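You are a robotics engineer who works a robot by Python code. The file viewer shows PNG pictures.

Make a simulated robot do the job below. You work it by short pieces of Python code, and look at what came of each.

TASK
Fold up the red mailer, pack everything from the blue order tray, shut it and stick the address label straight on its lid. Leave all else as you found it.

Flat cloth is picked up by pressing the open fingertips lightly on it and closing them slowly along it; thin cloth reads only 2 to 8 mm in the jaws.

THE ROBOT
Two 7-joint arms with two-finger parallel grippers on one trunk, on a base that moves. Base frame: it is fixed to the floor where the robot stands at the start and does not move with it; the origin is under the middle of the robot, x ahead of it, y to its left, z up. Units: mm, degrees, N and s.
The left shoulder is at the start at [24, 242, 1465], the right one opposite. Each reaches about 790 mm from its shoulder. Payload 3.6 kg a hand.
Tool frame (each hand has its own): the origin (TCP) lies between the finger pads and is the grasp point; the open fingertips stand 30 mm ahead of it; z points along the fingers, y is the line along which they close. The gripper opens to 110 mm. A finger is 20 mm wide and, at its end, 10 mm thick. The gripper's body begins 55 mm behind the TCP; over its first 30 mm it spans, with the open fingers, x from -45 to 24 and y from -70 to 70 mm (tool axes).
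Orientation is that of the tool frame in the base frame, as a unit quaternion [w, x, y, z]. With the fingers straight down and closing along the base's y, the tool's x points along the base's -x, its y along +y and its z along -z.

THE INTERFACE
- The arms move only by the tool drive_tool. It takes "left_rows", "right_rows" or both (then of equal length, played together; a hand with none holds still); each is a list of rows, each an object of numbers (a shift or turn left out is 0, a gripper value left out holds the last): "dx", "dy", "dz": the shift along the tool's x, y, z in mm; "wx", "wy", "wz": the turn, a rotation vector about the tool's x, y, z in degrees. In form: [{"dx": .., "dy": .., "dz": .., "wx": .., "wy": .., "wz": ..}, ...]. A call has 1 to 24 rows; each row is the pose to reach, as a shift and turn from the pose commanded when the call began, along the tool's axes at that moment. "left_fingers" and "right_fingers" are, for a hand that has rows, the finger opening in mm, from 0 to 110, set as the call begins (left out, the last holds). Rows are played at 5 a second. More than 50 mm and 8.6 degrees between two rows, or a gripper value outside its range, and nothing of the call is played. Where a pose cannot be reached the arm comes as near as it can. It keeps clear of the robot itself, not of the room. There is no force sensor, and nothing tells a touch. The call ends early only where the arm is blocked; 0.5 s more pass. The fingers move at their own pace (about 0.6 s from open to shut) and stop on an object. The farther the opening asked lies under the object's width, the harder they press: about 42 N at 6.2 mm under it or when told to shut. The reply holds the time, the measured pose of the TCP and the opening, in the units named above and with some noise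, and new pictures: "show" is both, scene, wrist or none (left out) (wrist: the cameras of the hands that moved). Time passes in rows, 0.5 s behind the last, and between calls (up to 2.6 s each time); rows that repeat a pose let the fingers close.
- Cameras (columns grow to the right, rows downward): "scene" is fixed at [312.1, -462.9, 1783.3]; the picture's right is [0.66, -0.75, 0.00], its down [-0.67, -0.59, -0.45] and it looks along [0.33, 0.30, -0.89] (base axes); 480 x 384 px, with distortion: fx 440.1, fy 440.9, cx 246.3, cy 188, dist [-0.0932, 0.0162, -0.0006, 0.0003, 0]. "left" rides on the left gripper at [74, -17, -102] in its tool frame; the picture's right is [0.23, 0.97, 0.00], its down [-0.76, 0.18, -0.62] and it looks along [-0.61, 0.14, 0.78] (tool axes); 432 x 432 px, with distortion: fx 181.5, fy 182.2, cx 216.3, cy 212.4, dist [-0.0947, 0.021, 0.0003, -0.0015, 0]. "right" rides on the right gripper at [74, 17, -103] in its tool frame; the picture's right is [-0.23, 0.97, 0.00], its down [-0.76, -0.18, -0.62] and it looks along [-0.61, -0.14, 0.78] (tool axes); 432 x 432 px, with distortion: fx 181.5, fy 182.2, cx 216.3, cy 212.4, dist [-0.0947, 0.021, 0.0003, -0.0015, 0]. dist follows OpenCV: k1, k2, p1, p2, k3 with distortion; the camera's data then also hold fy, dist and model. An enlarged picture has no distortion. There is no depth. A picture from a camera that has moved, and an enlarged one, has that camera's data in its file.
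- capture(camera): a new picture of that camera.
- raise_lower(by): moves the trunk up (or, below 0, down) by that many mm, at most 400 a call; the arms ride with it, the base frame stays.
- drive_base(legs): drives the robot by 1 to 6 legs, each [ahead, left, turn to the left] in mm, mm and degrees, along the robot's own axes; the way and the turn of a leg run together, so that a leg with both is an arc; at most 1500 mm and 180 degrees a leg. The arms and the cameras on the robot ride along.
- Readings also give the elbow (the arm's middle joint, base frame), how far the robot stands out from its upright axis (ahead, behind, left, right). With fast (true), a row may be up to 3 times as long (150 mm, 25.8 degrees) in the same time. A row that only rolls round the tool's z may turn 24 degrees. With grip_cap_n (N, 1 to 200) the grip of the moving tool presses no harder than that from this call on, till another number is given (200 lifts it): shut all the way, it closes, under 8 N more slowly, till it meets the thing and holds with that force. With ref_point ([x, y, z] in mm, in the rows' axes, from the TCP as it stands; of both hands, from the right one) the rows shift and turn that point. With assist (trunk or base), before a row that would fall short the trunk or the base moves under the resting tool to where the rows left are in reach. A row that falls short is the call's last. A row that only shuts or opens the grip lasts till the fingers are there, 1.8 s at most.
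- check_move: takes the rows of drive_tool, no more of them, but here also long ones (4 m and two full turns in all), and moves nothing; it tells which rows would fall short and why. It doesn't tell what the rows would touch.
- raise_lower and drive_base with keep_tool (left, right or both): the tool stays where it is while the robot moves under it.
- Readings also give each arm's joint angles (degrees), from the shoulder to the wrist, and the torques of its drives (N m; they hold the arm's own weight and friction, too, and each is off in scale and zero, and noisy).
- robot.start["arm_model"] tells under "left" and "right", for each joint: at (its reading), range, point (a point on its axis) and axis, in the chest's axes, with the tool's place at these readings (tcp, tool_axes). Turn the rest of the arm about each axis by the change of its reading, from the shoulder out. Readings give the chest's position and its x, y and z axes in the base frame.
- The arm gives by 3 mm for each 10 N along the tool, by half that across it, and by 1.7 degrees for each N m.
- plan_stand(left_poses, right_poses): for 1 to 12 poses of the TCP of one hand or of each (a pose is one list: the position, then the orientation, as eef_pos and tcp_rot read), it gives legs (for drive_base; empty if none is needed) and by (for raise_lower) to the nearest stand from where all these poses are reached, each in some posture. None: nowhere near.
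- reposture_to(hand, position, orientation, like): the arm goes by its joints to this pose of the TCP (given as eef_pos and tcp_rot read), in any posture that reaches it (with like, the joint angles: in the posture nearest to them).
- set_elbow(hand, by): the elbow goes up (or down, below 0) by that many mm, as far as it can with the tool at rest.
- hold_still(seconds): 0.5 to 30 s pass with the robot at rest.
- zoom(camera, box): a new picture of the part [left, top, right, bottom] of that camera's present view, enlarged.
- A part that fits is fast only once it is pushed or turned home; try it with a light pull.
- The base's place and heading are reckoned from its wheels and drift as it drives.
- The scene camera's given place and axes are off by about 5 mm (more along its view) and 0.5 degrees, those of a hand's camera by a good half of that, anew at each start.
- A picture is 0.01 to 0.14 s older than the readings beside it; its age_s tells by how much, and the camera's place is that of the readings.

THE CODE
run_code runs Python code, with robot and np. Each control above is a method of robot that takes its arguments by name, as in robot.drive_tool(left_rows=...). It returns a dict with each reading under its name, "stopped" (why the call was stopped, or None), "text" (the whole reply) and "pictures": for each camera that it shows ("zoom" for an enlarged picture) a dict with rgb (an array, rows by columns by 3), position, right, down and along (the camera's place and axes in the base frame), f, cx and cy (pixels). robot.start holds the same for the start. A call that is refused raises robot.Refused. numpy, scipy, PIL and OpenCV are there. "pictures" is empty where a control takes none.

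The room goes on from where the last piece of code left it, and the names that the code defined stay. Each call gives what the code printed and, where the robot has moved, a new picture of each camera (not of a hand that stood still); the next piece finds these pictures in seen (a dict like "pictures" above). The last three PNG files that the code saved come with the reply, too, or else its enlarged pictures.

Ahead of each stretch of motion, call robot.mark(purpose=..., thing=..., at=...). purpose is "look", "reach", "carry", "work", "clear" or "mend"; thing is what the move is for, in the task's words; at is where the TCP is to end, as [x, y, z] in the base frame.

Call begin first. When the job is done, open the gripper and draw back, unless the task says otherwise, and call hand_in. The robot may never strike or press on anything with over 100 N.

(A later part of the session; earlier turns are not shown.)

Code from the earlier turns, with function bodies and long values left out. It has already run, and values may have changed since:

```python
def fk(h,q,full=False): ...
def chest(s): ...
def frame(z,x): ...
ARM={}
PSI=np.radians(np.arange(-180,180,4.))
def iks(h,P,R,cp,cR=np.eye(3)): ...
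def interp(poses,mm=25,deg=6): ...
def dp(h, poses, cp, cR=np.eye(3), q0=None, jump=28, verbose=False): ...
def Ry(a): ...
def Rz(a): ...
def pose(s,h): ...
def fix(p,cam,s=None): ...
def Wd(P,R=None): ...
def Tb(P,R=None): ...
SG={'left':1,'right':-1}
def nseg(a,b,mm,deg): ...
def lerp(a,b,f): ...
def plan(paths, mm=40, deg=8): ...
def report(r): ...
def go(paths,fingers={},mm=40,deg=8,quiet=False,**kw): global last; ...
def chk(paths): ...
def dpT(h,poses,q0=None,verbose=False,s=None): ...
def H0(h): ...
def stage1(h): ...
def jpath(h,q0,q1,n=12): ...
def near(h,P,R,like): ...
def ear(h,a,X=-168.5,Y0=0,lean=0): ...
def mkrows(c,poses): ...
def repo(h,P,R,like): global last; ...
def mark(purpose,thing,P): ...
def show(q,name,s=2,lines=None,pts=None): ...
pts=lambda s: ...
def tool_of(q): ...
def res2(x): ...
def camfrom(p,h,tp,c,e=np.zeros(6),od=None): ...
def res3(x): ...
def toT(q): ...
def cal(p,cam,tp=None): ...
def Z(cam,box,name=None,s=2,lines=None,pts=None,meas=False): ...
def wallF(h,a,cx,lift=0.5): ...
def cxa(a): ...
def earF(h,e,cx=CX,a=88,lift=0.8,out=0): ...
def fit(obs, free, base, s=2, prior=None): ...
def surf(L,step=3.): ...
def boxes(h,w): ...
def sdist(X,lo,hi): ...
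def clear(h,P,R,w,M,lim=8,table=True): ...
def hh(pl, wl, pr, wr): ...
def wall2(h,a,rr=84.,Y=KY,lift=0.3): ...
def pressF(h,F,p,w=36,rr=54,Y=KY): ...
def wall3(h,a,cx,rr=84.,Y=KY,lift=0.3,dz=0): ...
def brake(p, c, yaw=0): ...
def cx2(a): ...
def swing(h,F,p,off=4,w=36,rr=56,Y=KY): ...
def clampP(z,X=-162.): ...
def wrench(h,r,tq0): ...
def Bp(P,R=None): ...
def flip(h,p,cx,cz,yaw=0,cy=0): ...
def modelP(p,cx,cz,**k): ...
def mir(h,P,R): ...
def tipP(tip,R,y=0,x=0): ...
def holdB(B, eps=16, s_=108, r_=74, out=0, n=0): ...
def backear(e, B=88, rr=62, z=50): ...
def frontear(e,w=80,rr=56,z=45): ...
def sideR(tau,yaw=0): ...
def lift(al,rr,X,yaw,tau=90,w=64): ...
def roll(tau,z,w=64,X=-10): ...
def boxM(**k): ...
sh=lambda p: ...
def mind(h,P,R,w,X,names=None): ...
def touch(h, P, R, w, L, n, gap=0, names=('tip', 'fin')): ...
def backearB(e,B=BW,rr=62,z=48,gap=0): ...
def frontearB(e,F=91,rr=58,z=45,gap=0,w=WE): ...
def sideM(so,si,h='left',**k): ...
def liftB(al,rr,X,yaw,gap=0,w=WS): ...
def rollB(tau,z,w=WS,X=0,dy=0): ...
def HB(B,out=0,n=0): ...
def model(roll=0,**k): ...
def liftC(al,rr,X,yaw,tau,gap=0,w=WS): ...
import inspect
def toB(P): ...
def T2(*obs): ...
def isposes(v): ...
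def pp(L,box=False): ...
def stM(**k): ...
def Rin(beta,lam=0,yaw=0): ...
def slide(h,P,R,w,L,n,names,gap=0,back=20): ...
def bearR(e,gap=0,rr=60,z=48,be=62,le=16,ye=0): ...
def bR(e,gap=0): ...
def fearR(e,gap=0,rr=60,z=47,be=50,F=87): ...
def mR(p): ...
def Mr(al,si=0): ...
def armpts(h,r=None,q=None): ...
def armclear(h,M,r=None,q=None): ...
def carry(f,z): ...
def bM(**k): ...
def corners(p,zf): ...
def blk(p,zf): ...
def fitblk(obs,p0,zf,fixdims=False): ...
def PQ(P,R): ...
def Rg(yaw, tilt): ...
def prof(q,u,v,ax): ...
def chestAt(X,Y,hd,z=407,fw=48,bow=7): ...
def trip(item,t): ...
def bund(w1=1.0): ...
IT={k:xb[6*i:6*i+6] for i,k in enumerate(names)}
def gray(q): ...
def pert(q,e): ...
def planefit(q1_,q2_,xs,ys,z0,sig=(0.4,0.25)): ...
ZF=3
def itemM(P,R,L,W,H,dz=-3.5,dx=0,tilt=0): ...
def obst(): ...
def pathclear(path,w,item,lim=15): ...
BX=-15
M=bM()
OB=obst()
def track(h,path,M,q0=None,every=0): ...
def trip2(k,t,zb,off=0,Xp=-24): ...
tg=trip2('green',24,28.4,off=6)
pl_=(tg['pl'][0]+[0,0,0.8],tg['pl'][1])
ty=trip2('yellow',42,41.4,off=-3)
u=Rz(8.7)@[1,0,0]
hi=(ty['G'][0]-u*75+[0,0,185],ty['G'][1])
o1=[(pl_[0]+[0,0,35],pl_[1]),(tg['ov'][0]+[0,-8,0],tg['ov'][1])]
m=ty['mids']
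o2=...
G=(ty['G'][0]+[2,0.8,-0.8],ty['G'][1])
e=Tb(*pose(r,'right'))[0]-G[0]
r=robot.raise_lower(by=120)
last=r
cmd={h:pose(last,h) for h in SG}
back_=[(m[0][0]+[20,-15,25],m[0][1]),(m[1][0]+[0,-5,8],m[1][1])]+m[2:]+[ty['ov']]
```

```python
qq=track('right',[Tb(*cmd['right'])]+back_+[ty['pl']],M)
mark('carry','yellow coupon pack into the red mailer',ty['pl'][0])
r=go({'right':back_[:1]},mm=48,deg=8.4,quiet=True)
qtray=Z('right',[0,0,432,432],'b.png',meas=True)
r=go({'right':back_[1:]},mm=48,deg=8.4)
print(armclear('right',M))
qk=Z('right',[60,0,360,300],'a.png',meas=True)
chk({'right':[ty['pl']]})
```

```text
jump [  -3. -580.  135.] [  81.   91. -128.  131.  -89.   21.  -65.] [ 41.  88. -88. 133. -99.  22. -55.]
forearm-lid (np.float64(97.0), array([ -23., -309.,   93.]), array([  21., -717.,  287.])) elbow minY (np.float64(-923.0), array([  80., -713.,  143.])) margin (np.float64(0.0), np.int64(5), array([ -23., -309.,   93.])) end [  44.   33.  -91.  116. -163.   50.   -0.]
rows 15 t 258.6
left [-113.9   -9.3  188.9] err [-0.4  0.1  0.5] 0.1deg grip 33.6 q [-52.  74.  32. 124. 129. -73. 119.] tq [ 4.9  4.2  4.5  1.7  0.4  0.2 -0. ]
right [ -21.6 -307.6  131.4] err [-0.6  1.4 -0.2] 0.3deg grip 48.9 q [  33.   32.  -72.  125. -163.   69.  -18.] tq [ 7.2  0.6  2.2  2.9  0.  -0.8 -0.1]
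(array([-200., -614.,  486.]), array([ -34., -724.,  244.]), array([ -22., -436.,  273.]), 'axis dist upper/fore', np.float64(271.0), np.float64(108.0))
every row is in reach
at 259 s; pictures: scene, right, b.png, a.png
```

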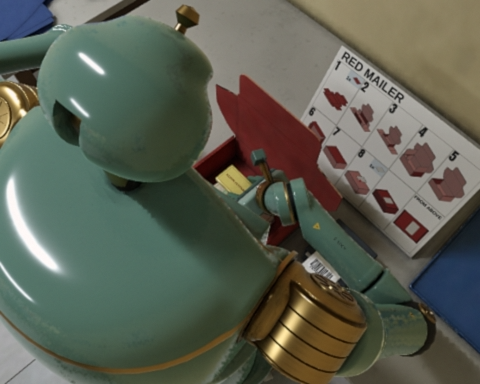

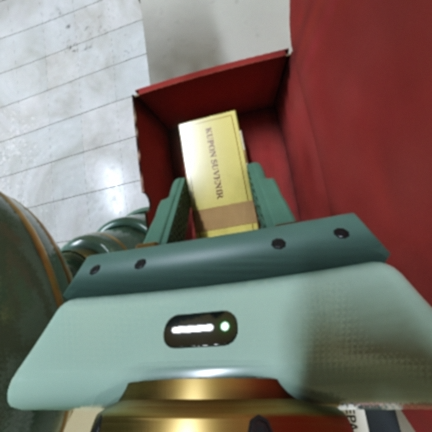

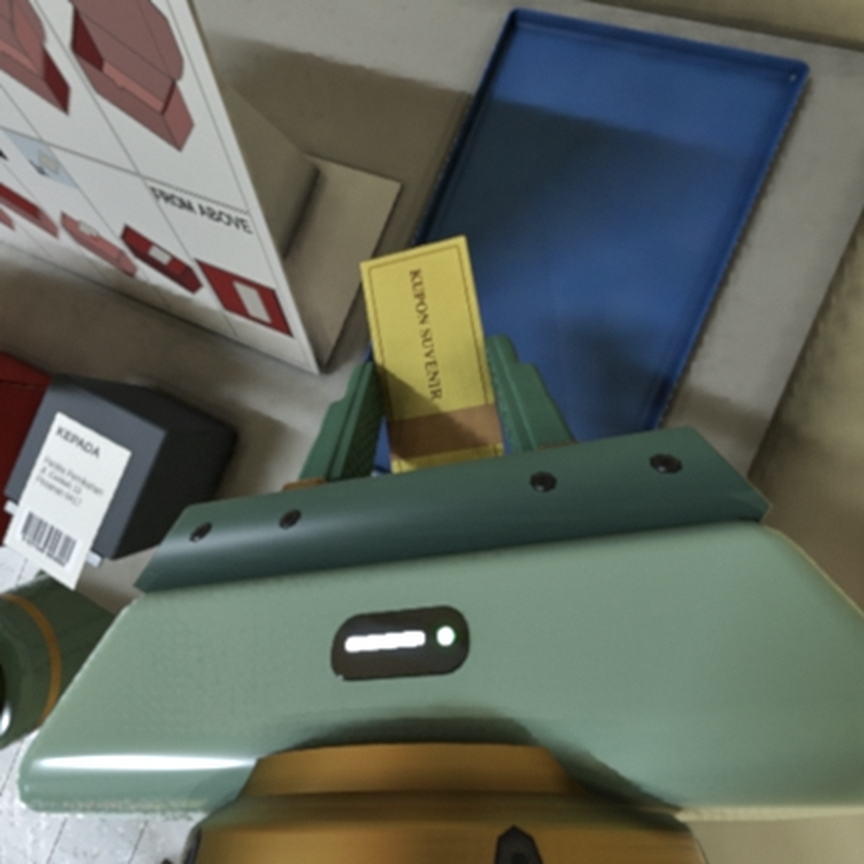

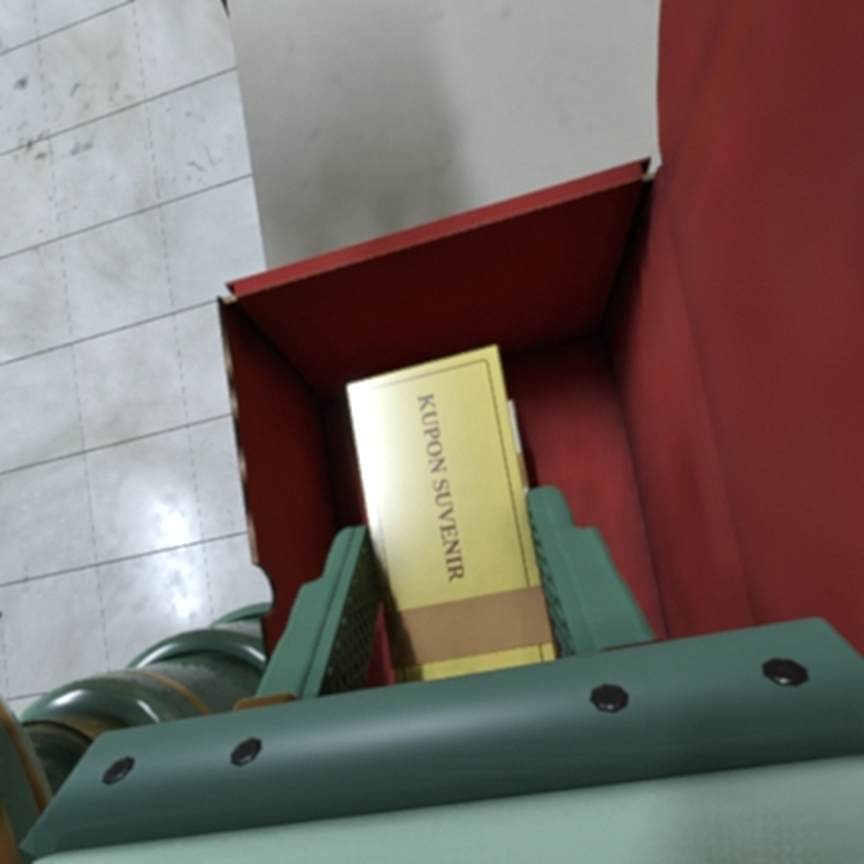

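```python
pl_=(ty['pl'][0]+[0,0,-0.8],ty['pl'][1])
r=go({'right':[(pl_[0]+[0,0,25],pl_[1]),(pl_[0]+[0,0,6],pl_[1]),pl_]},mm=46)
mark('clear','yellow coupon pack',pl_[0])
r=go({'right':[pl_]},fingers={'right':62},quiet=True); print(r['right_grip_width'])
qk=Z('right',[60,0,360,300],'a.png',meas=True)
ql=Z('left',[120,0,300,130],'b.png',meas=True)
qs=Z('scene',[190,110,340,230],'c.png',lines=[M[k] for k in ('lid','tuck','wingR','wingL')])
```

```text
rows 3 t 259.5
left [-113.4   -8.8  189. ] err [0.  0.5 0.6] 0.0deg grip 33.6 q [-52.  74.  32. 124. 129. -73. 119.] tq [5.1 4.8 4.5 1.7 0.3 0.2 0. ]
right [ -25.7 -309.6   74.6] err [-1.7 -0.5  1.8] 0.3deg grip 48.9 q [  28.   31.  -74.  116. -162.   58.  -20.] tq [ 5.9  0.5  0.9  2.  -0.1 -0.2 -0. ]
61.8
at 260 s; pictures: scene, right, a.png, b.png, c.png
```

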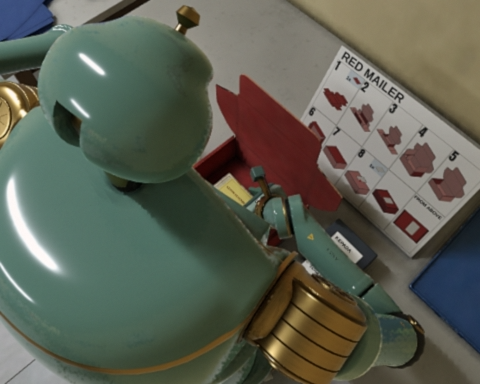

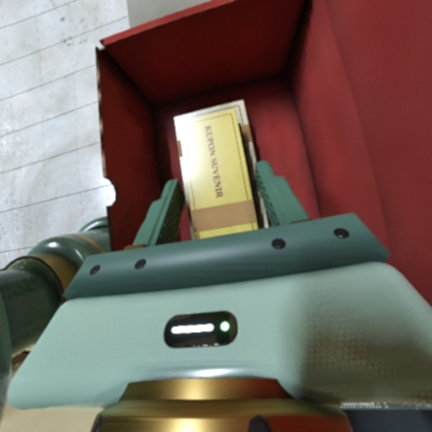

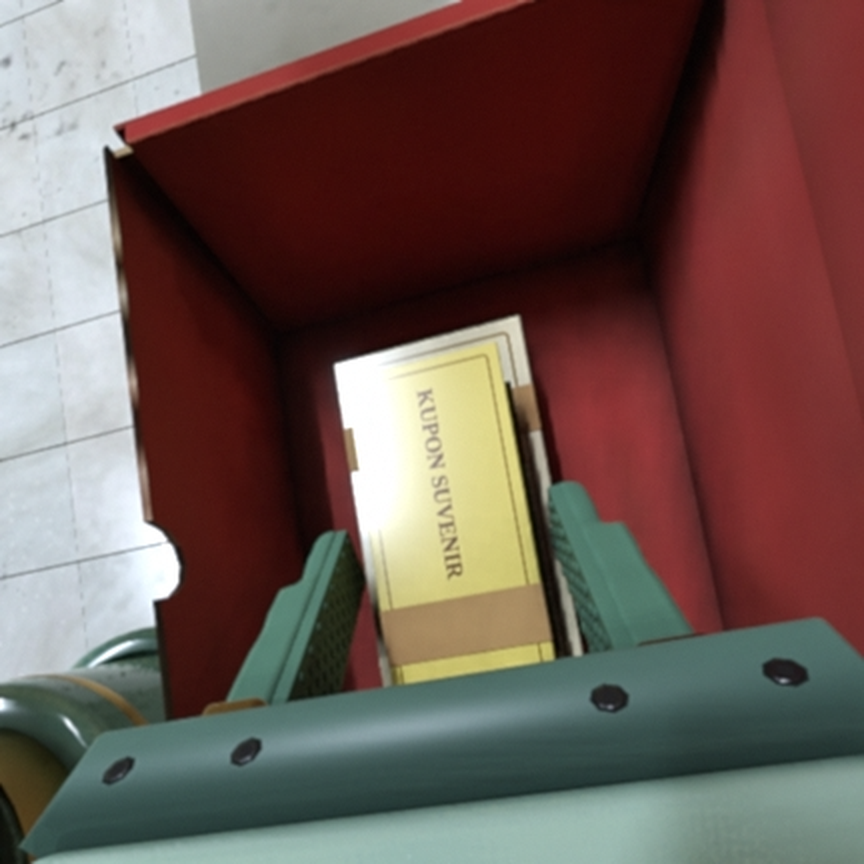

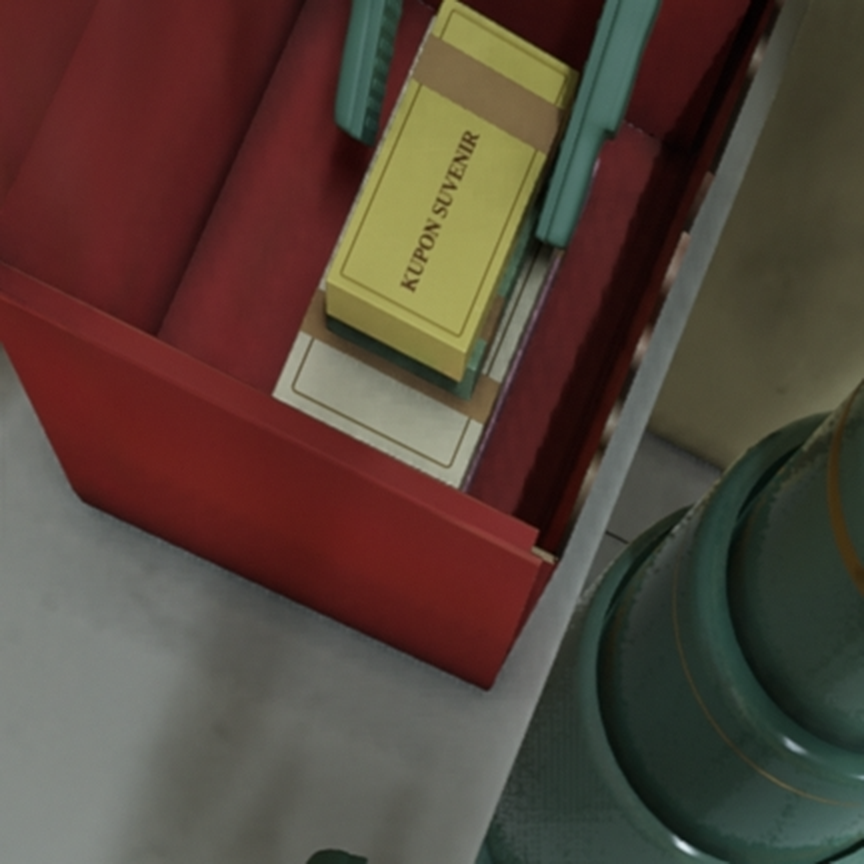

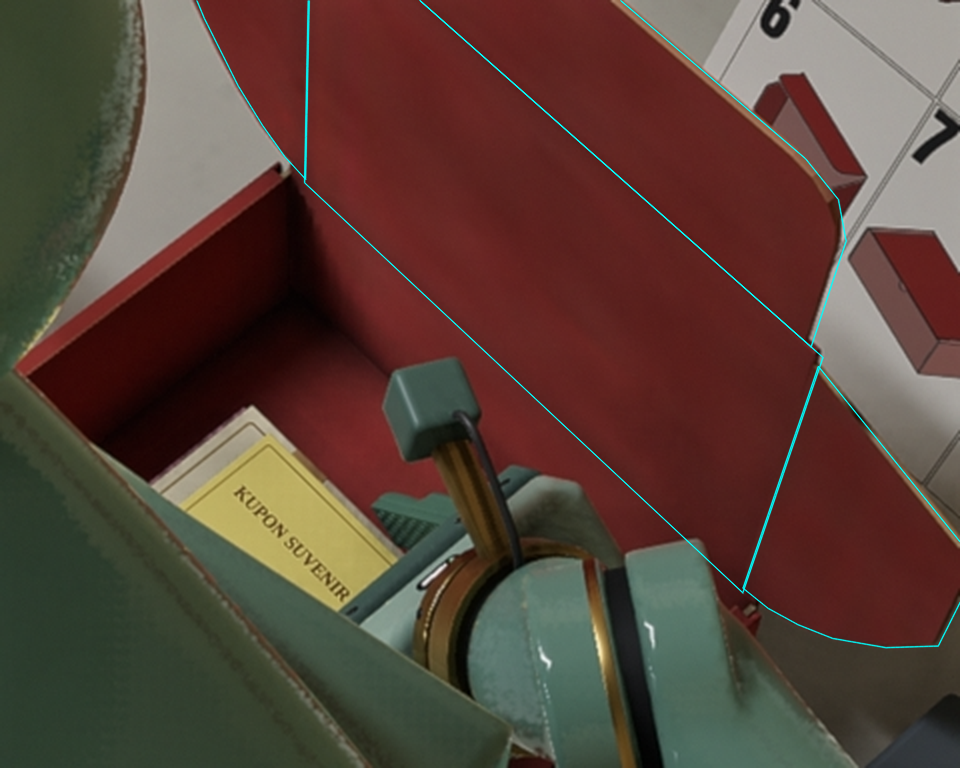

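```python
HX,HZL=85.7,83.7
def lidax(phi):
    p=np.radians(phi); return np.array([-np.cos(p),0,np.sin(p)]),np.array([-np.sin(p),0,-np.cos(p)])
def wingP(phi,w,out=0,gam=45,r0=108,d0=50):
    er,ed=lidax(phi); ew=np.cos(np.radians(w))*np.array([0,1,0])+np.sin(np.radians(w))*ed; g=np.radians(gam)
    z=-(np.cos(g)*er+np.sin(g)*ew); x=np.sin(g)*er-np.cos(g)*ew
    return tipP(np.array([HX,117,HZL])+r0*er+d0*ew-z*out,frame(z,x))
def cM(phi,w=0,t=0,**k):
    d=dict(bx=0,F=87,Bk=89,eF=(90,90),eB=(90,90),so=(90,90),si=(180,180),lid=91-phi,wing=(w,w),tuck=t); d.update(k); return model(**d)
WSEQ=[(92.6,0),(92.6,25),(92,50),(90,75),(87,93),(75,93),(62,91),(50,90),(40,89)]
for phi,w in WSEQ:
    P,R=wingP(phi,w); print(phi,w,P.round(0),R[:,2],[c for c in clear('left',P,R,3,cM(phi,w),lim=12,table=False) if c[1]!='wingL'])
WT=70
def tuckP(phi,t,tilt,s=48,gap=0,w=WT,Y=0):
    # right hand, camera toward -Y; B = front finger on the tuck flap; tilt>0 points the fingers toward +X
    er,ed=lidax(phi); tr=np.radians(t); et=np.cos(tr)*er+np.sin(tr)*ed; nt=np.sin(tr)*er-np.cos(tr)*ed
    R=Ry(-tilt)@frame([0,0,-1],[0,-1,0]); sB=-np.sign(R[0,1]); nb='+' if sB>0 else '-'
    K=np.array([HX,Y,HZL])+164*er; P,R=tipP(K+s*et+nt*6,R,y=sB*(w/2+5))
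    return slide('right',P,R,w,cM(phi,89,t)['tuck'],nt,('tip'+nb,'fin'+nb),gap,back=5)
def gapA(p,phi,t,w=WT):
    P,R=p; nb='+' if R[0,1]>0 else '-'; X=surf(cM(phi,89,t)['lid'],1.5); er,ed=lidax(phi)
    c=np.array([P+R@[0,np.sign(R[0,1])*y,30] for y in(w/2,w/2+10)])-[HX,0,HZL]; h=-(c@ed)-1.2; return h.min(),(c@er)[h.argmin()]
for phi,t in [(40,0),(40,30),(40,55),(40,75),(40,90),(40,99),(34,106),(28,106),(22,104)]:
    print(phi,t,[(ti,np.round(gapA(tuckP(phi,t,ti),phi,t),0).tolist()) for ti in (-10,0,10,20,30)])
```

```text
92.6 0 [ 92. 188. 213.] [-0.  -0.7 -0.7] []
92.6 25 [ 61. 182. 214.] [ 0.3 -0.6 -0.7] []
92 50 [ 36. 163. 215.] [ 0.5 -0.5 -0.7] []
90 75 [ 17. 135. 213.] [ 0.7 -0.2 -0.7] []
87 93 [  8. 113. 209.] [ 0.7  0.  -0.7] []
75 93 [-16. 113. 190.] [ 0.9  0.  -0.5] []
62 91 [-38. 116. 164.] [ 1.   0.  -0.3] []
50 90 [-52. 117. 137.] [ 1.  -0.  -0.1] []
40 89 [-59. 118. 112.] [ 1.  -0.   0.1] []
40 0 [(-10, [40.0, 147.0]), (0, [51.0, 155.0]), (10, [61.0, 164.0]), (20, [69.0, 175.0]), (30, [75.0, 186.0])]
40 30 [(-10, [14.0, 141.0]), (0, [25.0, 149.0]), (10, [34.0, 159.0]), (20, [43.0, 170.0]), (30, [49.0, 182.0])]
40 55 [(-10, [-1.0, 129.0]), (0, [9.0, 136.0]), (10, [18.0, 145.0]), (20, [25.0, 155.0]), (30, [31.0, 168.0])]
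40 75 [(-10, [-9.0, 116.0]), (0, [2.0, 123.0]), (10, [11.0, 131.0]), (20, [18.0, 141.0]), (30, [23.0, 152.0])]
40 90 [(-10, [-12.0, 104.0]), (0, [-1.0, 112.0]), (10, [8.0, 120.0]), (20, [16.0, 130.0]), (30, [21.0, 141.0])]
40 99 [(-10, [-12.0, 97.0]), (0, [-1.0, 104.0]), (10, [8.0, 113.0]), (20, [16.0, 123.0]), (30, [21.0, 134.0])]
34 106 [(-10, [-19.0, 88.0]), (0, [-7.0, 94.0]), (10, [3.0, 102.0]), (20, [12.0, 112.0]), (30, [19.0, 122.0])]
28 106 [(-10, [-26.0, 85.0]), (0, [-14.0, 90.0]), (10, [-3.0, 97.0]), (20, [7.0, 106.0]), (30, [15.0, 116.0])]
22 104 [(-10, [-34.0, 87.0]), (0, [-21.0, 89.0]), (10, [-9.0, 94.0]), (20, [1.0, 102.0]), (30, [10.0, 111.0])]
at 260 s; pictures: none, as the robot has not moved
```

```python
BY=-286.5; BYAW=0
def dp2(h,poses,cp,cR,q0=None,jump=22):
    return dp(h,interp([Wd(*p) for p in poses]),cp,cR,q0=q0,jump=jump)
WL=[Bp(*wingP(p,w)) for p,w in WSEQ]; WR=[Bp(*mR(wingP(p,w))) for p,w in WSEQ]
TK=[Bp(*tuckP(*a)) for a in [(40,0,0),(40,55,0),(40,99,1),(34,106,7),(28,106,13),(22,104,19)]]
def fam(h,p,cp,cR):
    Q,E=iks(h,*Wd(*p),cp,cR); A=ARM[h]; mg=np.minimum(Q-A['lo'],A['hi']-Q).min(1); out={}
    for q,e,m_ in zip(Q,E,mg):
        k=(int(q[5]>0),int(abs(q[2])>90))
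        if k not in out or m_>out[k][0]: out[k]=(round(m_),q.round(0).tolist(),Tb(e).round(0).tolist())
    return out
for st,z,fw,bw in [((-500,-287,0),486,34,4.7),((-470,-287,0),486,34,4.7),((-520,-287,0),370,72,9.5)]:
    cp,cR=chestAt(*st,z=z,fw=fw,bow=bw); print(st,z)
    print('  L',dp2('left',WL,cp,cR)); print('  R',dp2('right',WR,cp,cR)); print('  T',dp2('right',TK,cp,cR))
cp,cR=chestAt(-500,-287,0,z=486,fw=34,bow=4.7)
for n,h,p in [('L0','left',WL[0]),('L4','left',WL[4]),('L8','left',WL[8]),('R0','right',WR[0]),('R4','right',WR[4]),('R8','right',WR[8]),('T0','right',TK[0])]:
    print(n); [print('    ',k,v) for k,v in fam(h,p,cp,cR).items()]
```

```text
(-500, -287, 0) 486
  L ('ok', np.float64(8.1), array([  54.,   -1.,   20.,   58.,  147.,  152., -153.]), array([ 26.,  30., -84.,  96.,  78.,  93.,  83.]))
  R ('ok', np.float64(8.0), array([  54.,   -1.,   19.,   58.,  149.,  151., -152.]), array([ 20.,  29., -76.,  96.,  76.,  85.,  85.]))
  T ('ok', np.float64(33.5), array([  89.,   11.,  -90.,   89.,  119., -108.,   23.]), array([ 75.,  13., -99.,  99.,  79., -97.,  33.]))
(-470, -287, 0) 486
  L ('ok', np.float64(5.9), array([  46.,    2.,   13.,   70.,  152.,  158., -151.]), array([ 22.,  31., -85.,  99.,  74.,  96.,  81.]))
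  R ('ok', np.float64(6.1), array([  46.,    2.,   13.,   70.,  155.,  157., -149.]), array([ 19.,  30., -81.,  99.,  73.,  92.,  82.]))
  T ('ok', np.float64(35.2), array([  89.,   13.,  -91.,   97.,  119., -108.,   28.]), array([  71.,   13.,  -97.,  105.,   79., -105.,   38.]))
(-520, -287, 0) 370
  L ('ok', np.float64(1.2), array([  62.,   12.,   -1.,   73.,  135., -162., -171.]), array([  49.,   36.,  -99.,  123.,  -23., -114.,  -46.]))
  R ('break', 21, 30)
  T ('ok', np.float64(26.6), array([ 107.,   12.,  -85.,   93.,  137., -119.,   32.]), array([  85.,   14.,  -85.,  111.,  100., -121.,   45.]))
L0
     (0, 1) (12, [100.0, -11.0, 135.0, 58.0, -53.0, -108.0, 80.0], [-136.0, -87.0, 491.0])
     (0, 0) (36, [61.0, 30.0, -47.0, 58.0, 128.0, -100.0, 136.0], [-201.0, 92.0, 347.0])
     (1, 1) (53, [82.0, 36.0, -94.0, 58.0, -67.0, 77.0, -105.0], [-185.0, 116.0, 424.0])
     (1, 0) (56, [80.0, 36.0, -89.0, 58.0, -72.0, 79.0, -104.0], [-187.0, 116.0, 416.0])
L4
     (0, 0) (26, [18.0, 4.0, -30.0, 118.0, 17.0, -105.0, -116.0], [-351.0, -39.0, 186.0])
     (0, 1) (26, [72.0, 34.0, -94.0, 118.0, 49.0, -104.0, -54.0], [-194.0, 103.0, 374.0])
     (1, 0) (26, [18.0, 4.0, -30.0, 118.0, 131.0, 105.0, -2.0], [-351.0, -39.0, 186.0])
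L8
     (0, 0) (48, [29.0, 30.0, -89.0, 96.0, -43.0, -96.0, -39.0], [-328.0, 85.0, 225.0])
     (0, 1) (48, [36.0, 30.0, -98.0, 96.0, -35.0, -104.0, -33.0], [-303.0, 83.0, 238.0])
     (1, 0) (48, [29.0, 30.0, -89.0, 96.0, 78.0, 96.0, 83.0], [-328.0, 85.0, 225.0])
     (1, 1) (48, [36.0, 30.0, -98.0, 96.0, 80.0, 104.0, 81.0], [-303.0, 83.0, 238.0])
R0
     (0, 1) (11, [99.0, -12.0, 134.0, 58.0, -52.0, -108.0, 80.0], [-136.0, -485.0, 490.0])
     (0, 0) (36, [62.0, 30.0, -48.0, 58.0, 128.0, -99.0, 136.0], [-201.0, -668.0, 348.0])
     (1, 1) (56, [80.0, 36.0, -91.0, 58.0, -71.0, 78.0, -104.0], [-186.0, -690.0, 418.0])
     (1, 0) (56, [67.0, 34.0, -62.0, 58.0, -99.0, 91.0, -103.0], [-197.0, -680.0, 370.0])
R4
     (0, 1) (26, [70.0, 33.0, -93.0, 118.0, 49.0, -104.0, -55.0], [-195.0, -676.0, 370.0])
     (0, 0) (26, [19.0, 6.0, -32.0, 118.0, 19.0, -106.0, -113.0], [-345.0, -545.0, 189.0])
     (1, 1) (0, [70.0, 33.0, -93.0, 118.0, 164.0, 104.0, 60.0], [-195.0, -676.0, 370.0])
     (1, 0) (26, [19.0, 6.0, -32.0, 118.0, 132.0, 106.0, -0.0], [-345.0, -545.0, 189.0])
R8
     (0, 1) (48, [33.0, 30.0, -94.0, 96.0, -39.0, -101.0, -36.0], [-314.0, -658.0, 231.0])
     (0, 0) (48, [11.0, 26.0, -64.0, 96.0, -66.0, -74.0, -51.0], [-403.0, -640.0, 195.0])
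     (1, 1) (48, [33.0, 30.0, -94.0, 96.0, 79.0, 101.0, 82.0], [-314.0, -658.0, 231.0])
     (1, 0) (48, [11.0, 26.0, -64.0, 96.0, 73.0, 74.0, 88.0], [-403.0, -640.0, 195.0])
T0
     (0, 1) (34, [91.0, 11.0, -93.0, 89.0, 119.0, -104.0, 21.0], [-136.0, -562.0, 465.0])
     (0, 0) (34, [83.0, 11.0, -83.0, 89.0, 117.0, -116.0, 26.0], [-140.0, -561.0, 426.0])
     (1, 1) (34, [91.0, 11.0, -93.0, 89.0, -126.0, 104.0, 136.0], [-136.0, -562.0, 465.0])
     (1, 0) (34, [89.0, 11.0, -90.0, 89.0, -130.0, 108.0, 134.0], [-137.0, -562.0, 452.0])
at 260 s; pictures: none, as the robot has not moved
```

```python
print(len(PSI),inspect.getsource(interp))
def flip(p): return (p[0],p[1]@Rz(180))
def dpb(h,poses,cp,cR,sgn,jump=25,deg=4):
    A=ARM[h]; prev=None; hist=[]; pl=[poses[0]]
    for a,b in zip(poses[:-1],poses[1:]):
        n=max(1,int(np.ceil(nseg(a,b,20,deg)))); pl+=[lerp(a,b,k/n) for k in range(1,n+1)]
    for k,p in enumerate(pl):
        Q,E=iks(h,*Wd(*p),cp,cR)
        if k==0 and sgn: Q=Q[(Q[:,5]*sgn>0)&(Q[:,2]<30)]
        if len(Q)==0: return 'noIK%d/%d'%(k,len(pl))
        mg=np.minimum(Q-A['lo'],A['hi']-Q).min(1)
        if prev is None: sc=mg.copy(); bp=None
        else:
            D=np.abs(Q[:,None]-prev[0][None]).max(2); Mx=np.where(D<jump,prev[1][None]-D*1e-3,-1e3); bp=Mx.argmax(1); sc=np.minimum(Mx.max(1),mg)+mg*1e-4
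        if sc.max()<-100: return 'break%d/%d'%(k,len(pl))
        prev=(Q,sc); hist.append((Q,bp))
    i=sc.argmax(); path=[]
    for Q,bp in hist[::-1]:
        path.append(Q[i]); 
        if bp is not None: i=bp[i]
    path=np.array(path[::-1]); return (int(np.minimum(path-A['lo'],A['hi']-path).min()),int(np.abs(np.diff(path,axis=0)).max()),path[0].round().astype(int).tolist(),path[len(path)//2].round().astype(int).tolist(),path[-1].round().astype(int).tolist())
for X,z,fw,bw in [(-490,486,34,4.7),(-450,590,15,2),(-420,685,4,0.6)]:
    cp,cR=chestAt(X,-287,0,z=z,fw=fw,bow=bw)
    for gam in (45,):
        for fl in (0,1):
            W=[Bp(*wingP(p,w,gam=gam)) for p,w in WSEQ]; W=[flip(p) for p in W] if fl else W
            for sg in(-1,1): print(X,z,gam,fl,sg,dpb('left',W,cp,cR,sg))
```

```text
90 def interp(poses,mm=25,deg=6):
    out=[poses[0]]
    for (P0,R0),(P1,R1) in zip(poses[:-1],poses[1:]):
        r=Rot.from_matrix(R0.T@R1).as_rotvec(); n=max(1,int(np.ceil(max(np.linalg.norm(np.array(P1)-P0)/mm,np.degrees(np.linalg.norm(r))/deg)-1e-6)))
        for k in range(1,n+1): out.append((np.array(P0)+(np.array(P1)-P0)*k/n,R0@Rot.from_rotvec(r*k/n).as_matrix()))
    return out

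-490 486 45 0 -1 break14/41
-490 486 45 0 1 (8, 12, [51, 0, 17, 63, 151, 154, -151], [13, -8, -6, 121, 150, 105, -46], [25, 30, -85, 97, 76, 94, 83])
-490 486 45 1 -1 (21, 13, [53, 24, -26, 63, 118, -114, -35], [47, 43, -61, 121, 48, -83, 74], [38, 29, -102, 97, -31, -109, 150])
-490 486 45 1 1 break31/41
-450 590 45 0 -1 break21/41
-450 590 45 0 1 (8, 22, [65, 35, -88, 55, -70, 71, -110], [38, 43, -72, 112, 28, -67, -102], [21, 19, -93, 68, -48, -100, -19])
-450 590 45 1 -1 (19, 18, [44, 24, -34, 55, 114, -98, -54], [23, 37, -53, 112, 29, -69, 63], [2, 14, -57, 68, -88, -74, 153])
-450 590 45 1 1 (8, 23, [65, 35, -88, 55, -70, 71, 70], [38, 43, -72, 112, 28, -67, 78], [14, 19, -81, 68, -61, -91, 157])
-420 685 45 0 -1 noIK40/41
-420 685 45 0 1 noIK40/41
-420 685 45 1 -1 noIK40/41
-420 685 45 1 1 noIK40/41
at 260 s; pictures: none, as the robot has not moved
```

```python
def wP(h,phi,w,out=0,**k): return Bp(*flip(mir(h,*wingP(phi,w,out,**k))))
for phi,w in WSEQ:
    for h in SG:
        c=[c for c in clear(h,*wP(h,phi,w),3,cM(phi,w,bx=BX,by=BY),lim=14) if c[1][:4]!='wing']
        if c: print(phi,w,h,c)
for t in (60,80,90,95,100,106): print(t,[c for c in clear('left',*wP('left',40,89),3,cM(40,89,t,bx=BX,by=BY),lim=14) if c[1]=='tuck'])
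cp,cR=chestAt(-490,-287,0,z=486,fw=34,bow=4.7)
print('R',dpb('right',[wP('right',p,w) for p,w in WSEQ],cp,cR,-1))
ex=[(pl_[0]+[0,-12,40],pl_[1]),(pl_[0]+[2,-70,72],pl_[1]),(np.array([-18,-470,160.]),pl_[1]),(np.array([-10,-570,175.]),Rg(80,45))]
pathclear([pl_]+ex,62,None,14); chk({'right':ex}); qq=track('right',[pl_]+ex,M)
```

```text
40 89 left [('fin+', 'outL', 12.9), ('fin+', 'inL', 13.2), ('fin-', 'inL', 13.7)]
40 89 right [('fin-', 'outR', 12.9), ('fin+', 'inR', 13.7), ('fin-', 'inR', 13.2)]
60 [('bump', 'tuck', 11.7)]
80 []
90 [('fin-', 'tuck', 10.9)]
95 [('fin-', 'tuck', 6.5)]
100 [('fin+', 'tuck', 13.4), ('fin-', 'tuck', 2.7)]
106 [('tip+', 'tuck', 13.8), ('fin+', 'tuck', 11.5), ('tip-', 'tuck', 9.5), ('fin-', 'tuck', -1.0)]
R (21, 13, [53, 24, -27, 63, 118, -114, -35], [43, 41, -57, 121, 48, -85, 72], [35, 30, -98, 97, -35, -106, 147])
every row is in reach
jump [ -12. -550.  172.] [  28.   84.  -71.  142. -129.   28.  -22.] [  75.   89. -120.  141. -124.   21.  -23.]
forearm-lid (np.float64(101.0), array([ -24., -309.,   73.]), array([ -56., -723.,  230.])) elbow minY (np.float64(-919.0), array([ -10., -570.,  175.])) margin (np.float64(2.0), np.int64(5), array([ -24., -309.,   73.])) end [  56.   93. -102.  141. -112.   18.  -34.]
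at 260 s; pictures: scene
```

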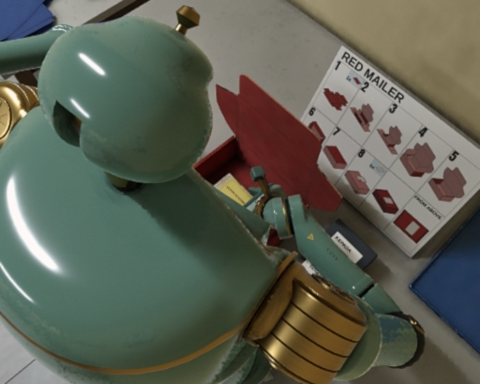

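```python
def jsim(h,q0,q1,cp,cR,n=16,w=30,verbose=False):
    Ps=[];best=(1e9,)
    for f in np.linspace(0,1,n+1):
        P,R,pts,_=fk(h,q0+(q1-q0)*f,True); P,R=Tb(cp+cR@P,cR@R); X=(OB-P)@R
        d=min(sdist(X,lo,hi).min() for lo,hi in boxes(h,w).values()); Ps.append(P)
        if d<best[0]: best=(round(d),f)
        if verbose: print('  %.2f'%f,P.round(0),R[:,2],round(d),'elb',Tb(cp+cR@pts[3]).round(0))
    Ps=np.array(Ps); a,b=Ps[0],Ps[-1]; t=np.clip((Ps-a)@(b-a)/((b-a)@(b-a)),0,1)
    return 'clear',best,'dev',np.linalg.norm(Ps-a-t[:,None]*(b-a),axis=1).max().round(0),'sink',(min(a[2],b[2])-Ps[:,2].min()).round(0),'len',np.linalg.norm(np.diff(Ps,axis=0),axis=1).sum().round(0)
def nearq(h,p,like,cp,cR):
    Q,E=iks(h,*Wd(*p),cp,cR); return Q[np.linalg.norm(Q-like,axis=1).argmin()]
for n in (2,3,4):
    qq=track('right',[pl_]+ex[:n],M)
    for out in (50,90):
        q1=nearq('right',wP('right',92.6,0,out),[53,24,-27,63,118,-114,-35],cp,cR); print(n,out,q1.round(0),jsim('right',qq,q1,cp,cR))
```

```text
forearm-lid (np.float64(101.0), array([ -24., -309.,   73.]), array([ -56., -723.,  230.])) elbow minY (np.float64(-794.0), array([ -22., -379.,  145.])) margin (np.float64(2.0), np.int64(5), array([ -24., -309.,   73.])) end [  30.   46.  -68.  134. -156.   64.  -20.]
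2 50 [  56.   28.  -27.   63.  125. -119.  -32.] ('clear', (-3, np.float64(0.375)), 'dev', np.float64(157.0), 'sink', np.float64(0.0), 'len', np.float64(793.0))
2 90 [  60.   32.  -28.   61.  131. -124.  -30.] ('clear', (-4, np.float64(0.375)), 'dev', np.float64(157.0), 'sink', np.float64(0.0), 'len', np.float64(809.0))
forearm-lid (np.float64(101.0), array([ -24., -309.,   73.]), array([ -56., -723.,  230.])) elbow minY (np.float64(-874.0), array([ -18., -470.,  160.])) margin (np.float64(2.0), np.int64(5), array([ -24., -309.,   73.])) end [  33.   69.  -72.  140. -139.   45.  -22.]
3 50 [  56.   28.  -27.   63.  125. -119.  -32.] ('clear', (21, np.float64(1.0)), 'dev', np.float64(145.0), 'sink', np.float64(0.0), 'len', np.float64(778.0))
3 90 [  60.   32.  -28.   61.  131. -124.  -30.] ('clear', (36, np.float64(0.3125)), 'dev', np.float64(143.0), 'sink', np.float64(0.0), 'len', np.float64(789.0))
jump [ -12. -550.  172.] [  28.   84.  -71.  142. -129.   28.  -22.] [  75.   89. -120.  141. -124.   21.  -23.]
forearm-lid (np.float64(101.0), array([ -24., -309.,   73.]), array([ -56., -723.,  230.])) elbow minY (np.float64(-919.0), array([ -10., -570.,  175.])) margin (np.float64(2.0), np.int64(5), array([ -24., -309.,   73.])) end [  56.   93. -102.  141. -112.   18.  -34.]
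4 50 [  56.   28.  -27.   63.  125. -119.  -32.] ('clear', (21, np.float64(1.0)), 'dev', np.float64(192.0), 'sink', np.float64(0.0), 'len', np.float64(724.0))
4 90 [  60.   32.  -28.   61.  131. -124.  -30.] ('clear', (58, np.float64(1.0)), 'dev', np.float64(188.0), 'sink', np.float64(0.0), 'len', np.float64(733.0))
at 260 s; pictures: none, as the robot has not moved
```

```python
ex2=[ex[0],ex[1],(np.array([-16,-495,162.]),pl_[1])]
mark('clear','red mailer, packed',ex2[-1][0])
r=go({'right':ex2},mm=48,quiet=True)
qk=Z('right',[60,0,360,300],'b.png',meas=True)
b=Tb(np.array([*last['robot x, y, heading'][:2],0]))[:2]; hd=last['robot x, y, heading'][2]+6.2
d=Rz(-hd/2)[:2,:2]@(np.array([-490,-287.])-b); print(b,hd,d)
mark('reach','red mailer: lid wings',np.array([-225,-450,162.]))
r=robot.drive_base(legs=[[float(d[0]),float(d[1]),float(-hd)]]); last=r; print(r['stopped'],r['robot x, y, heading'],Tb(np.array([*last['robot x, y, heading'][:2],0])))
cmd={h:pose(last,h) for h in SG}; report(r)
qs=Z('scene',[160,60,380,280],'a.png',lines=list(bM().values()))
ql=Z('left',[0,0,432,432],'c.png',meas=True,lines=list(bM().values()))
```

```text
[-304.3 -389. ] 12.0 [-174.1  120.9]
None [175.1, -106.9, -5.6] [-485.2 -286.3 -779.3]
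left [-228.1   47.1  189.5] err [0. 0. 0.] 0.0deg grip 33.6 q [-52.  73.  32. 124. 129. -73. 119.] tq [4.1 4.1 4.7 1.9 0.3 0.2 0. ]
right [-229.6 -447.2  163.9] err [0. 0. 0.] 0.0deg grip 61.8 q [  26.   75.  -65.  141. -132.   42.  -29.] tq [ 5.   7.7  1.9  1.9  0.1 -0.6 -0.1]
at 265 s; pictures: scene, right, left, b.png, a.png, c.png
```

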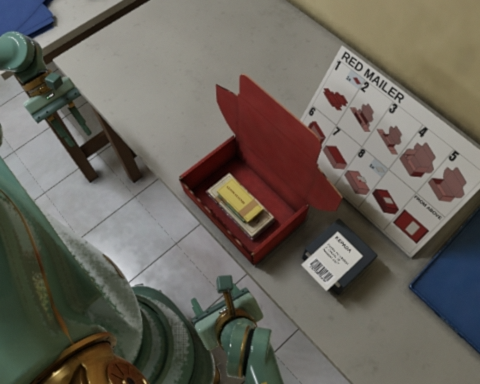

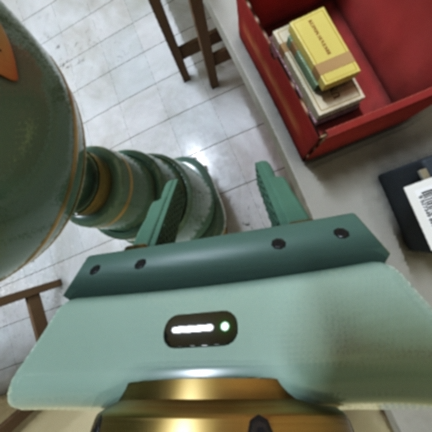

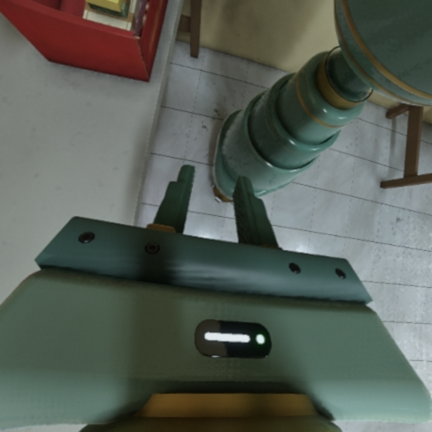

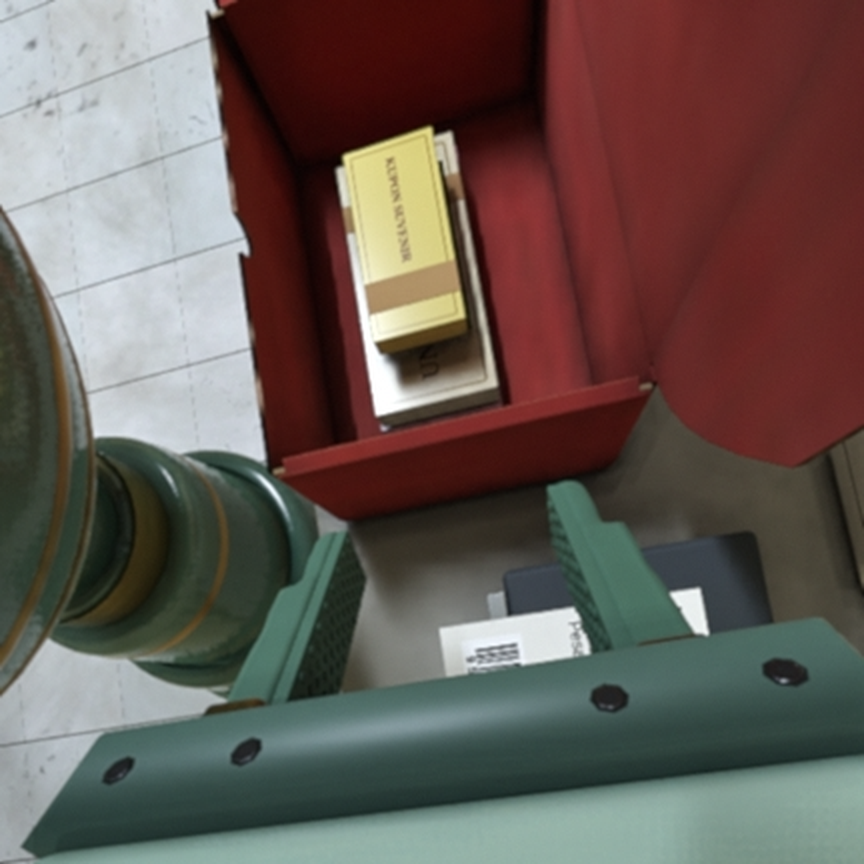

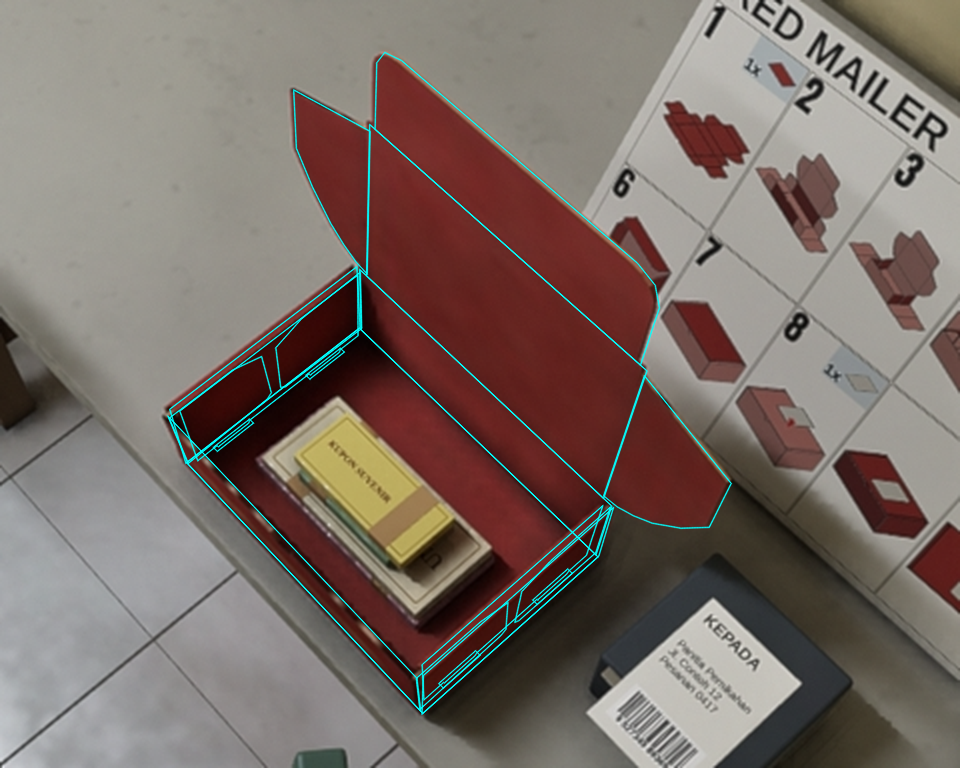

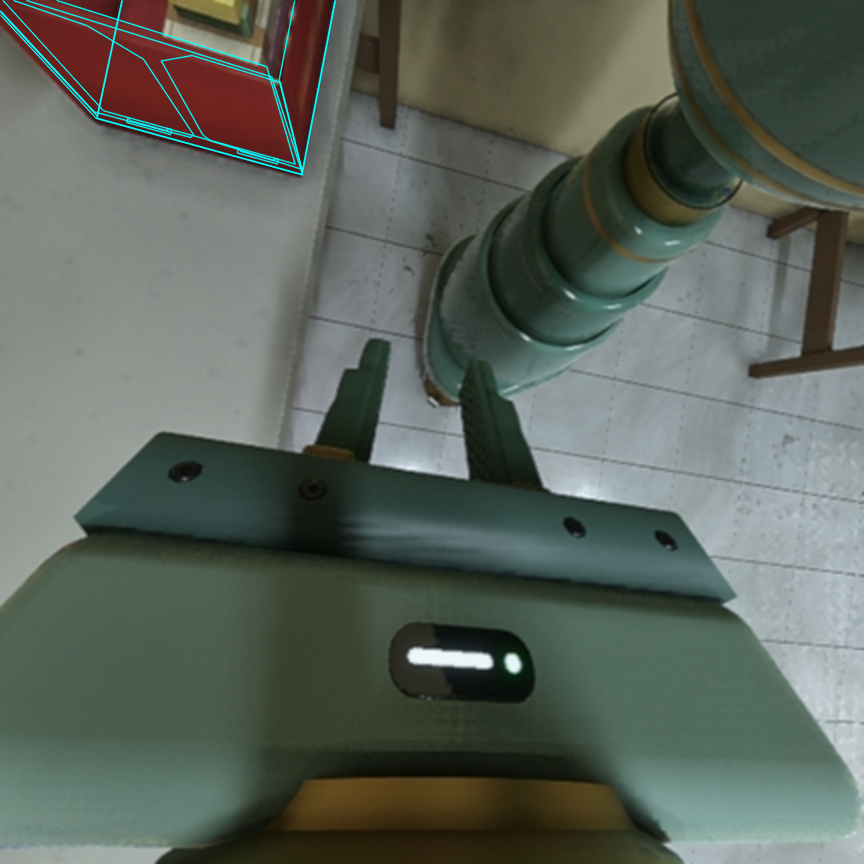

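```python
cp,cR=chest(last); M=bM(); OB=obst()
like=[53,24,-27,63,118,-114,-35]
for h in SG:
    q0=np.array(last[h+'_joint angles'])
    for out,dx in ((60,0),(90,0),(90,-60),(90,-130)):
        p=wP(h,92.6,0,out); p=(p[0]+[dx,0,0],p[1]); q1=nearq(h,p,like,cp,cR); print(h,out,dx,q1.round(0),jsim(h,q0,q1,cp,cR,n=30))
p=wP('right',92.6,0,90); q1=nearq('right',p,like,cp,cR); jsim('right',np.array(last['right_joint angles']),q1,cp,cR,verbose=True)
p=wP('left',92.6,0,60); q1=nearq('left',p,like,cp,cR); jsim('left',np.array(last['left_joint angles']),q1,cp,cR,verbose=True)
```

```text
left 60 0 [  57.   28.  -26.   62.  126. -121.  -31.] ('clear', (26, np.float64(0.9666666666666667)), 'dev', np.float64(97.0), 'sink', np.float64(37.0), 'len', np.float64(415.0))
left 90 0 [  60.   30.  -27.   61.  130. -124.  -29.] ('clear', (53, np.float64(0.9666666666666667)), 'dev', np.float64(94.0), 'sink', np.float64(27.0), 'len', np.float64(409.0))
left 90 -60 [  50.   41.  -28.   82.  135. -117.  -24.] ('clear', (64, np.float64(1.0)), 'dev', np.float64(55.0), 'sink', np.float64(6.0), 'len', np.float64(311.0))
left 90 -130 [  37.   49.  -21.  102.  135. -111.  -20.] ('clear', (117, np.float64(1.0)), 'dev', np.float64(27.0), 'sink', np.float64(0.0), 'len', np.float64(227.0))
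right 60 0 [  57.   30.  -27.   63.  127. -120.  -31.] ('clear', (27, np.float64(0.9666666666666667)), 'dev', np.float64(155.0), 'sink', np.float64(0.0), 'len', np.float64(767.0))
right 90 0 [  59.   33.  -27.   62.  131. -123.  -29.] ('clear', (54, np.float64(0.9666666666666667)), 'dev', np.float64(153.0), 'sink', np.float64(0.0), 'len', np.float64(776.0))
right 90 -60 [  49.   43.  -28.   83.  135. -115.  -25.] ('clear', (57, np.float64(0.9666666666666667)), 'dev', np.float64(129.0), 'sink', np.float64(0.0), 'len', np.float64(684.0))
right 90 -130 [  35.   51.  -20.  102.  136. -110.  -22.] ('clear', (82, np.float64(0.4666666666666667)), 'dev', np.float64(126.0), 'sink', np.float64(0.0), 'len', np.float64(629.0))
  0.00 [-231. -448.  163.] [ 0.1  0.7 -0.7] 116 elb [-380. -820.  389.]
  0.06 [-191. -428.  187.] [ 0.2  0.8 -0.6] 97 elb [-371. -814.  380.]
  0.12 [-141. -418.  218.] [ 0.3  0.8 -0.4] 106 elb [-361. -809.  371.]
  0.19 [ -85. -422.  252.] [ 0.5  0.9 -0.3] 125 elb [-350. -803.  363.]
  0.25 [ -26. -441.  284.] [ 0.6  0.8 -0.1] 75 elb [-339. -796.  356.]
  0.31 [  31. -474.  310.] [ 0.8  0.6 -0. ] 57 elb [-328. -788.  350.]
  0.38 [  81. -517.  326.] [0.9 0.4 0. ] 90 elb [-316. -781.  345.]
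  0.44 [ 119. -565.  329.] [ 1.   0.2 -0. ] 105 elb [-304. -773.  341.]
  0.50 [ 146. -609.  319.] [ 1.   0.  -0.1] 124 elb [-292. -764.  338.]
  0.56 [ 160. -644.  299.] [ 1.  -0.1 -0.3] 112 elb [-279. -755.  336.]
  0.62 [ 162. -664.  274.] [ 0.9 -0.2 -0.5] 100 elb [-267. -745.  335.]
  0.69 [ 156. -666.  249.] [ 0.7 -0.1 -0.7] 92 elb [-255. -735.  335.]
  0.75 [ 144. -653.  230.] [ 0.6 -0.  -0.8] 92 elb [-243. -725.  336.]
  0.81 [ 129. -628.  223.] [ 0.4  0.1 -0.9] 103 elb [-231. -715.  338.]
  0.88 [ 112. -597.  229.] [ 0.3  0.3 -0.9] 96 elb [-219. -704.  341.]
  0.94 [  95. -565.  248.] [ 0.1  0.5 -0.8] 61 elb [-208. -693.  345.]
  1.00 [  79. -538.  276.] [-0.   0.7 -0.7] 58 elb [-197. -681.  350.]
  0.00 [-229.   48.  189.] [-0.  -0.6 -0.8] 226 elb [-489.  260.  424.]
  0.06 [-214.   66.  184.] [ 0.  -0.6 -0.8] 232 elb [-493.  256.  407.]
  0.12 [-199.   81.  179.] [ 0.1 -0.6 -0.8] 237 elb [-494.  250.  389.]
  0.19 [-185.   91.  174.] [ 0.1 -0.6 -0.8] 240 elb [-491.  244.  370.]
  0.25 [-169.   98.  168.] [ 0.2 -0.7 -0.7] 241 elb [-484.  237.  351.]
  0.31 [-153.  101.  162.] [ 0.2 -0.7 -0.7] 238 elb [-473.  229.  332.]
  0.38 [-136.   99.  157.] [ 0.2 -0.7 -0.7] 232 elb [-458.  220.  315.]
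  0.44 [-116.   94.  154.] [ 0.2 -0.7 -0.7] 224 elb [-440.  210.  300.]
  0.50 [-96.  85. 152.] [ 0.2 -0.7 -0.7] 208 elb [-418.  200.  288.]
  0.56 [-74.  72. 153.] [ 0.2 -0.7 -0.6] 186 elb [-394.  189.  278.]
  0.62 [-51.  57. 157.] [ 0.1 -0.8 -0.6] 162 elb [-367.  177.  273.]
  0.69 [-27.  40. 165.] [ 0.1 -0.8 -0.6] 137 elb [-338.  165.  272.]
  0.75 [ -4.  21. 176.] [ 0.1 -0.8 -0.6] 112 elb [-309.  152.  275.]
  0.81 [ 19.   2. 190.] [ 0.1 -0.8 -0.6] 85 elb [-280.  138.  283.]
  0.88 [ 40. -18. 209.] [ 0.  -0.8 -0.6] 56 elb [-251.  124.  296.]
  0.94 [ 60. -38. 230.] [-0.  -0.7 -0.7] 32 elb [-224.  110.  313.]
  1.00 [ 78. -56. 255.] [-0.  -0.7 -0.7] 30 elb [-199.   95.  335.]
at 265 s; pictures: none, as the robot has not moved
```

```python
for h,out,dx in (('right',90,-60),('left',75,-25)):
    p=wP(h,92.6,0,out); p=(p[0]+[dx,0,0],p[1]); q1=nearq(h,p,like,cp,cR)
    mark('reach','red mailer: %s lid wing'%h,p[0]); r=repo(h,p[0],p[1],q1)
    assert not r['stopped']
pre={h:[wP(h,92.6,0,52)] for h in SG}
r=go(pre,fingers={'left':26,'right':26},mm=40)
M=bM()
ql=Z('left',[0,0,432,432],'a.png',meas=True,lines=list(M.values()))
qr=Z('right',[0,0,432,432],'b.png',meas=True,lines=list(M.values()))
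chk({h:[wP(h,p,w) for p,w in WSEQ] for h in SG})
```

```text
left [-228.7   47.2  190.1] err [-0.6  0.   0.6] 0.1deg grip 33.6 q [-52.  73.  32. 124. 129. -73. 119.] tq [4.7 4.6 4.7 2.  0.3 0.2 0. ]
right [  20.1 -538.6  275.9] err [ 0.6 -0.2 -0.5] 0.2deg grip 61.8 q [  50.   45.  -30.   84.  135. -112.  -27.] tq [13.   5.6  2.9  1.1  0.8  0.4 -0.1]
left [ 54.4 -44.4 265.9] err [0.4 0.9 0.1] 0.2deg grip 33.6 q [  55.   35.  -29.   72.  131. -118.  -28.] tq [20.3  3.2  4.   3.6  0.4  0.4  0.1]
right [  19.9 -539.1  276.3] err [ 0.5 -0.7 -0.1] 0.2deg grip 61.8 q [  50.   45.  -30.   84.  136. -112.  -27.] tq [12.7  6.2  3.   1.3  0.8  0.4 -0.1]
rows 2 t 275.2
left [ 78.8 -62.1 250.4] err [ 0.5 -0.5  0.9] 0.4deg grip 25.8 q [  58.   29.  -30.   62.  126. -118.  -32.] tq [22.4  2.   3.5  3.5  0.3  0.3  0. ]
right [  78.8 -513.7  248.6] err [ 0.6 -2.2 -0.9] 0.1deg grip 32.1 q [  58.   32.  -33.   64.  129. -114.  -34.] tq [15.2  3.4  2.1  1.9  0.9  0.4 -0.1]
every row is in reach
at 275 s; pictures: scene, right, left, a.png, b.png
```

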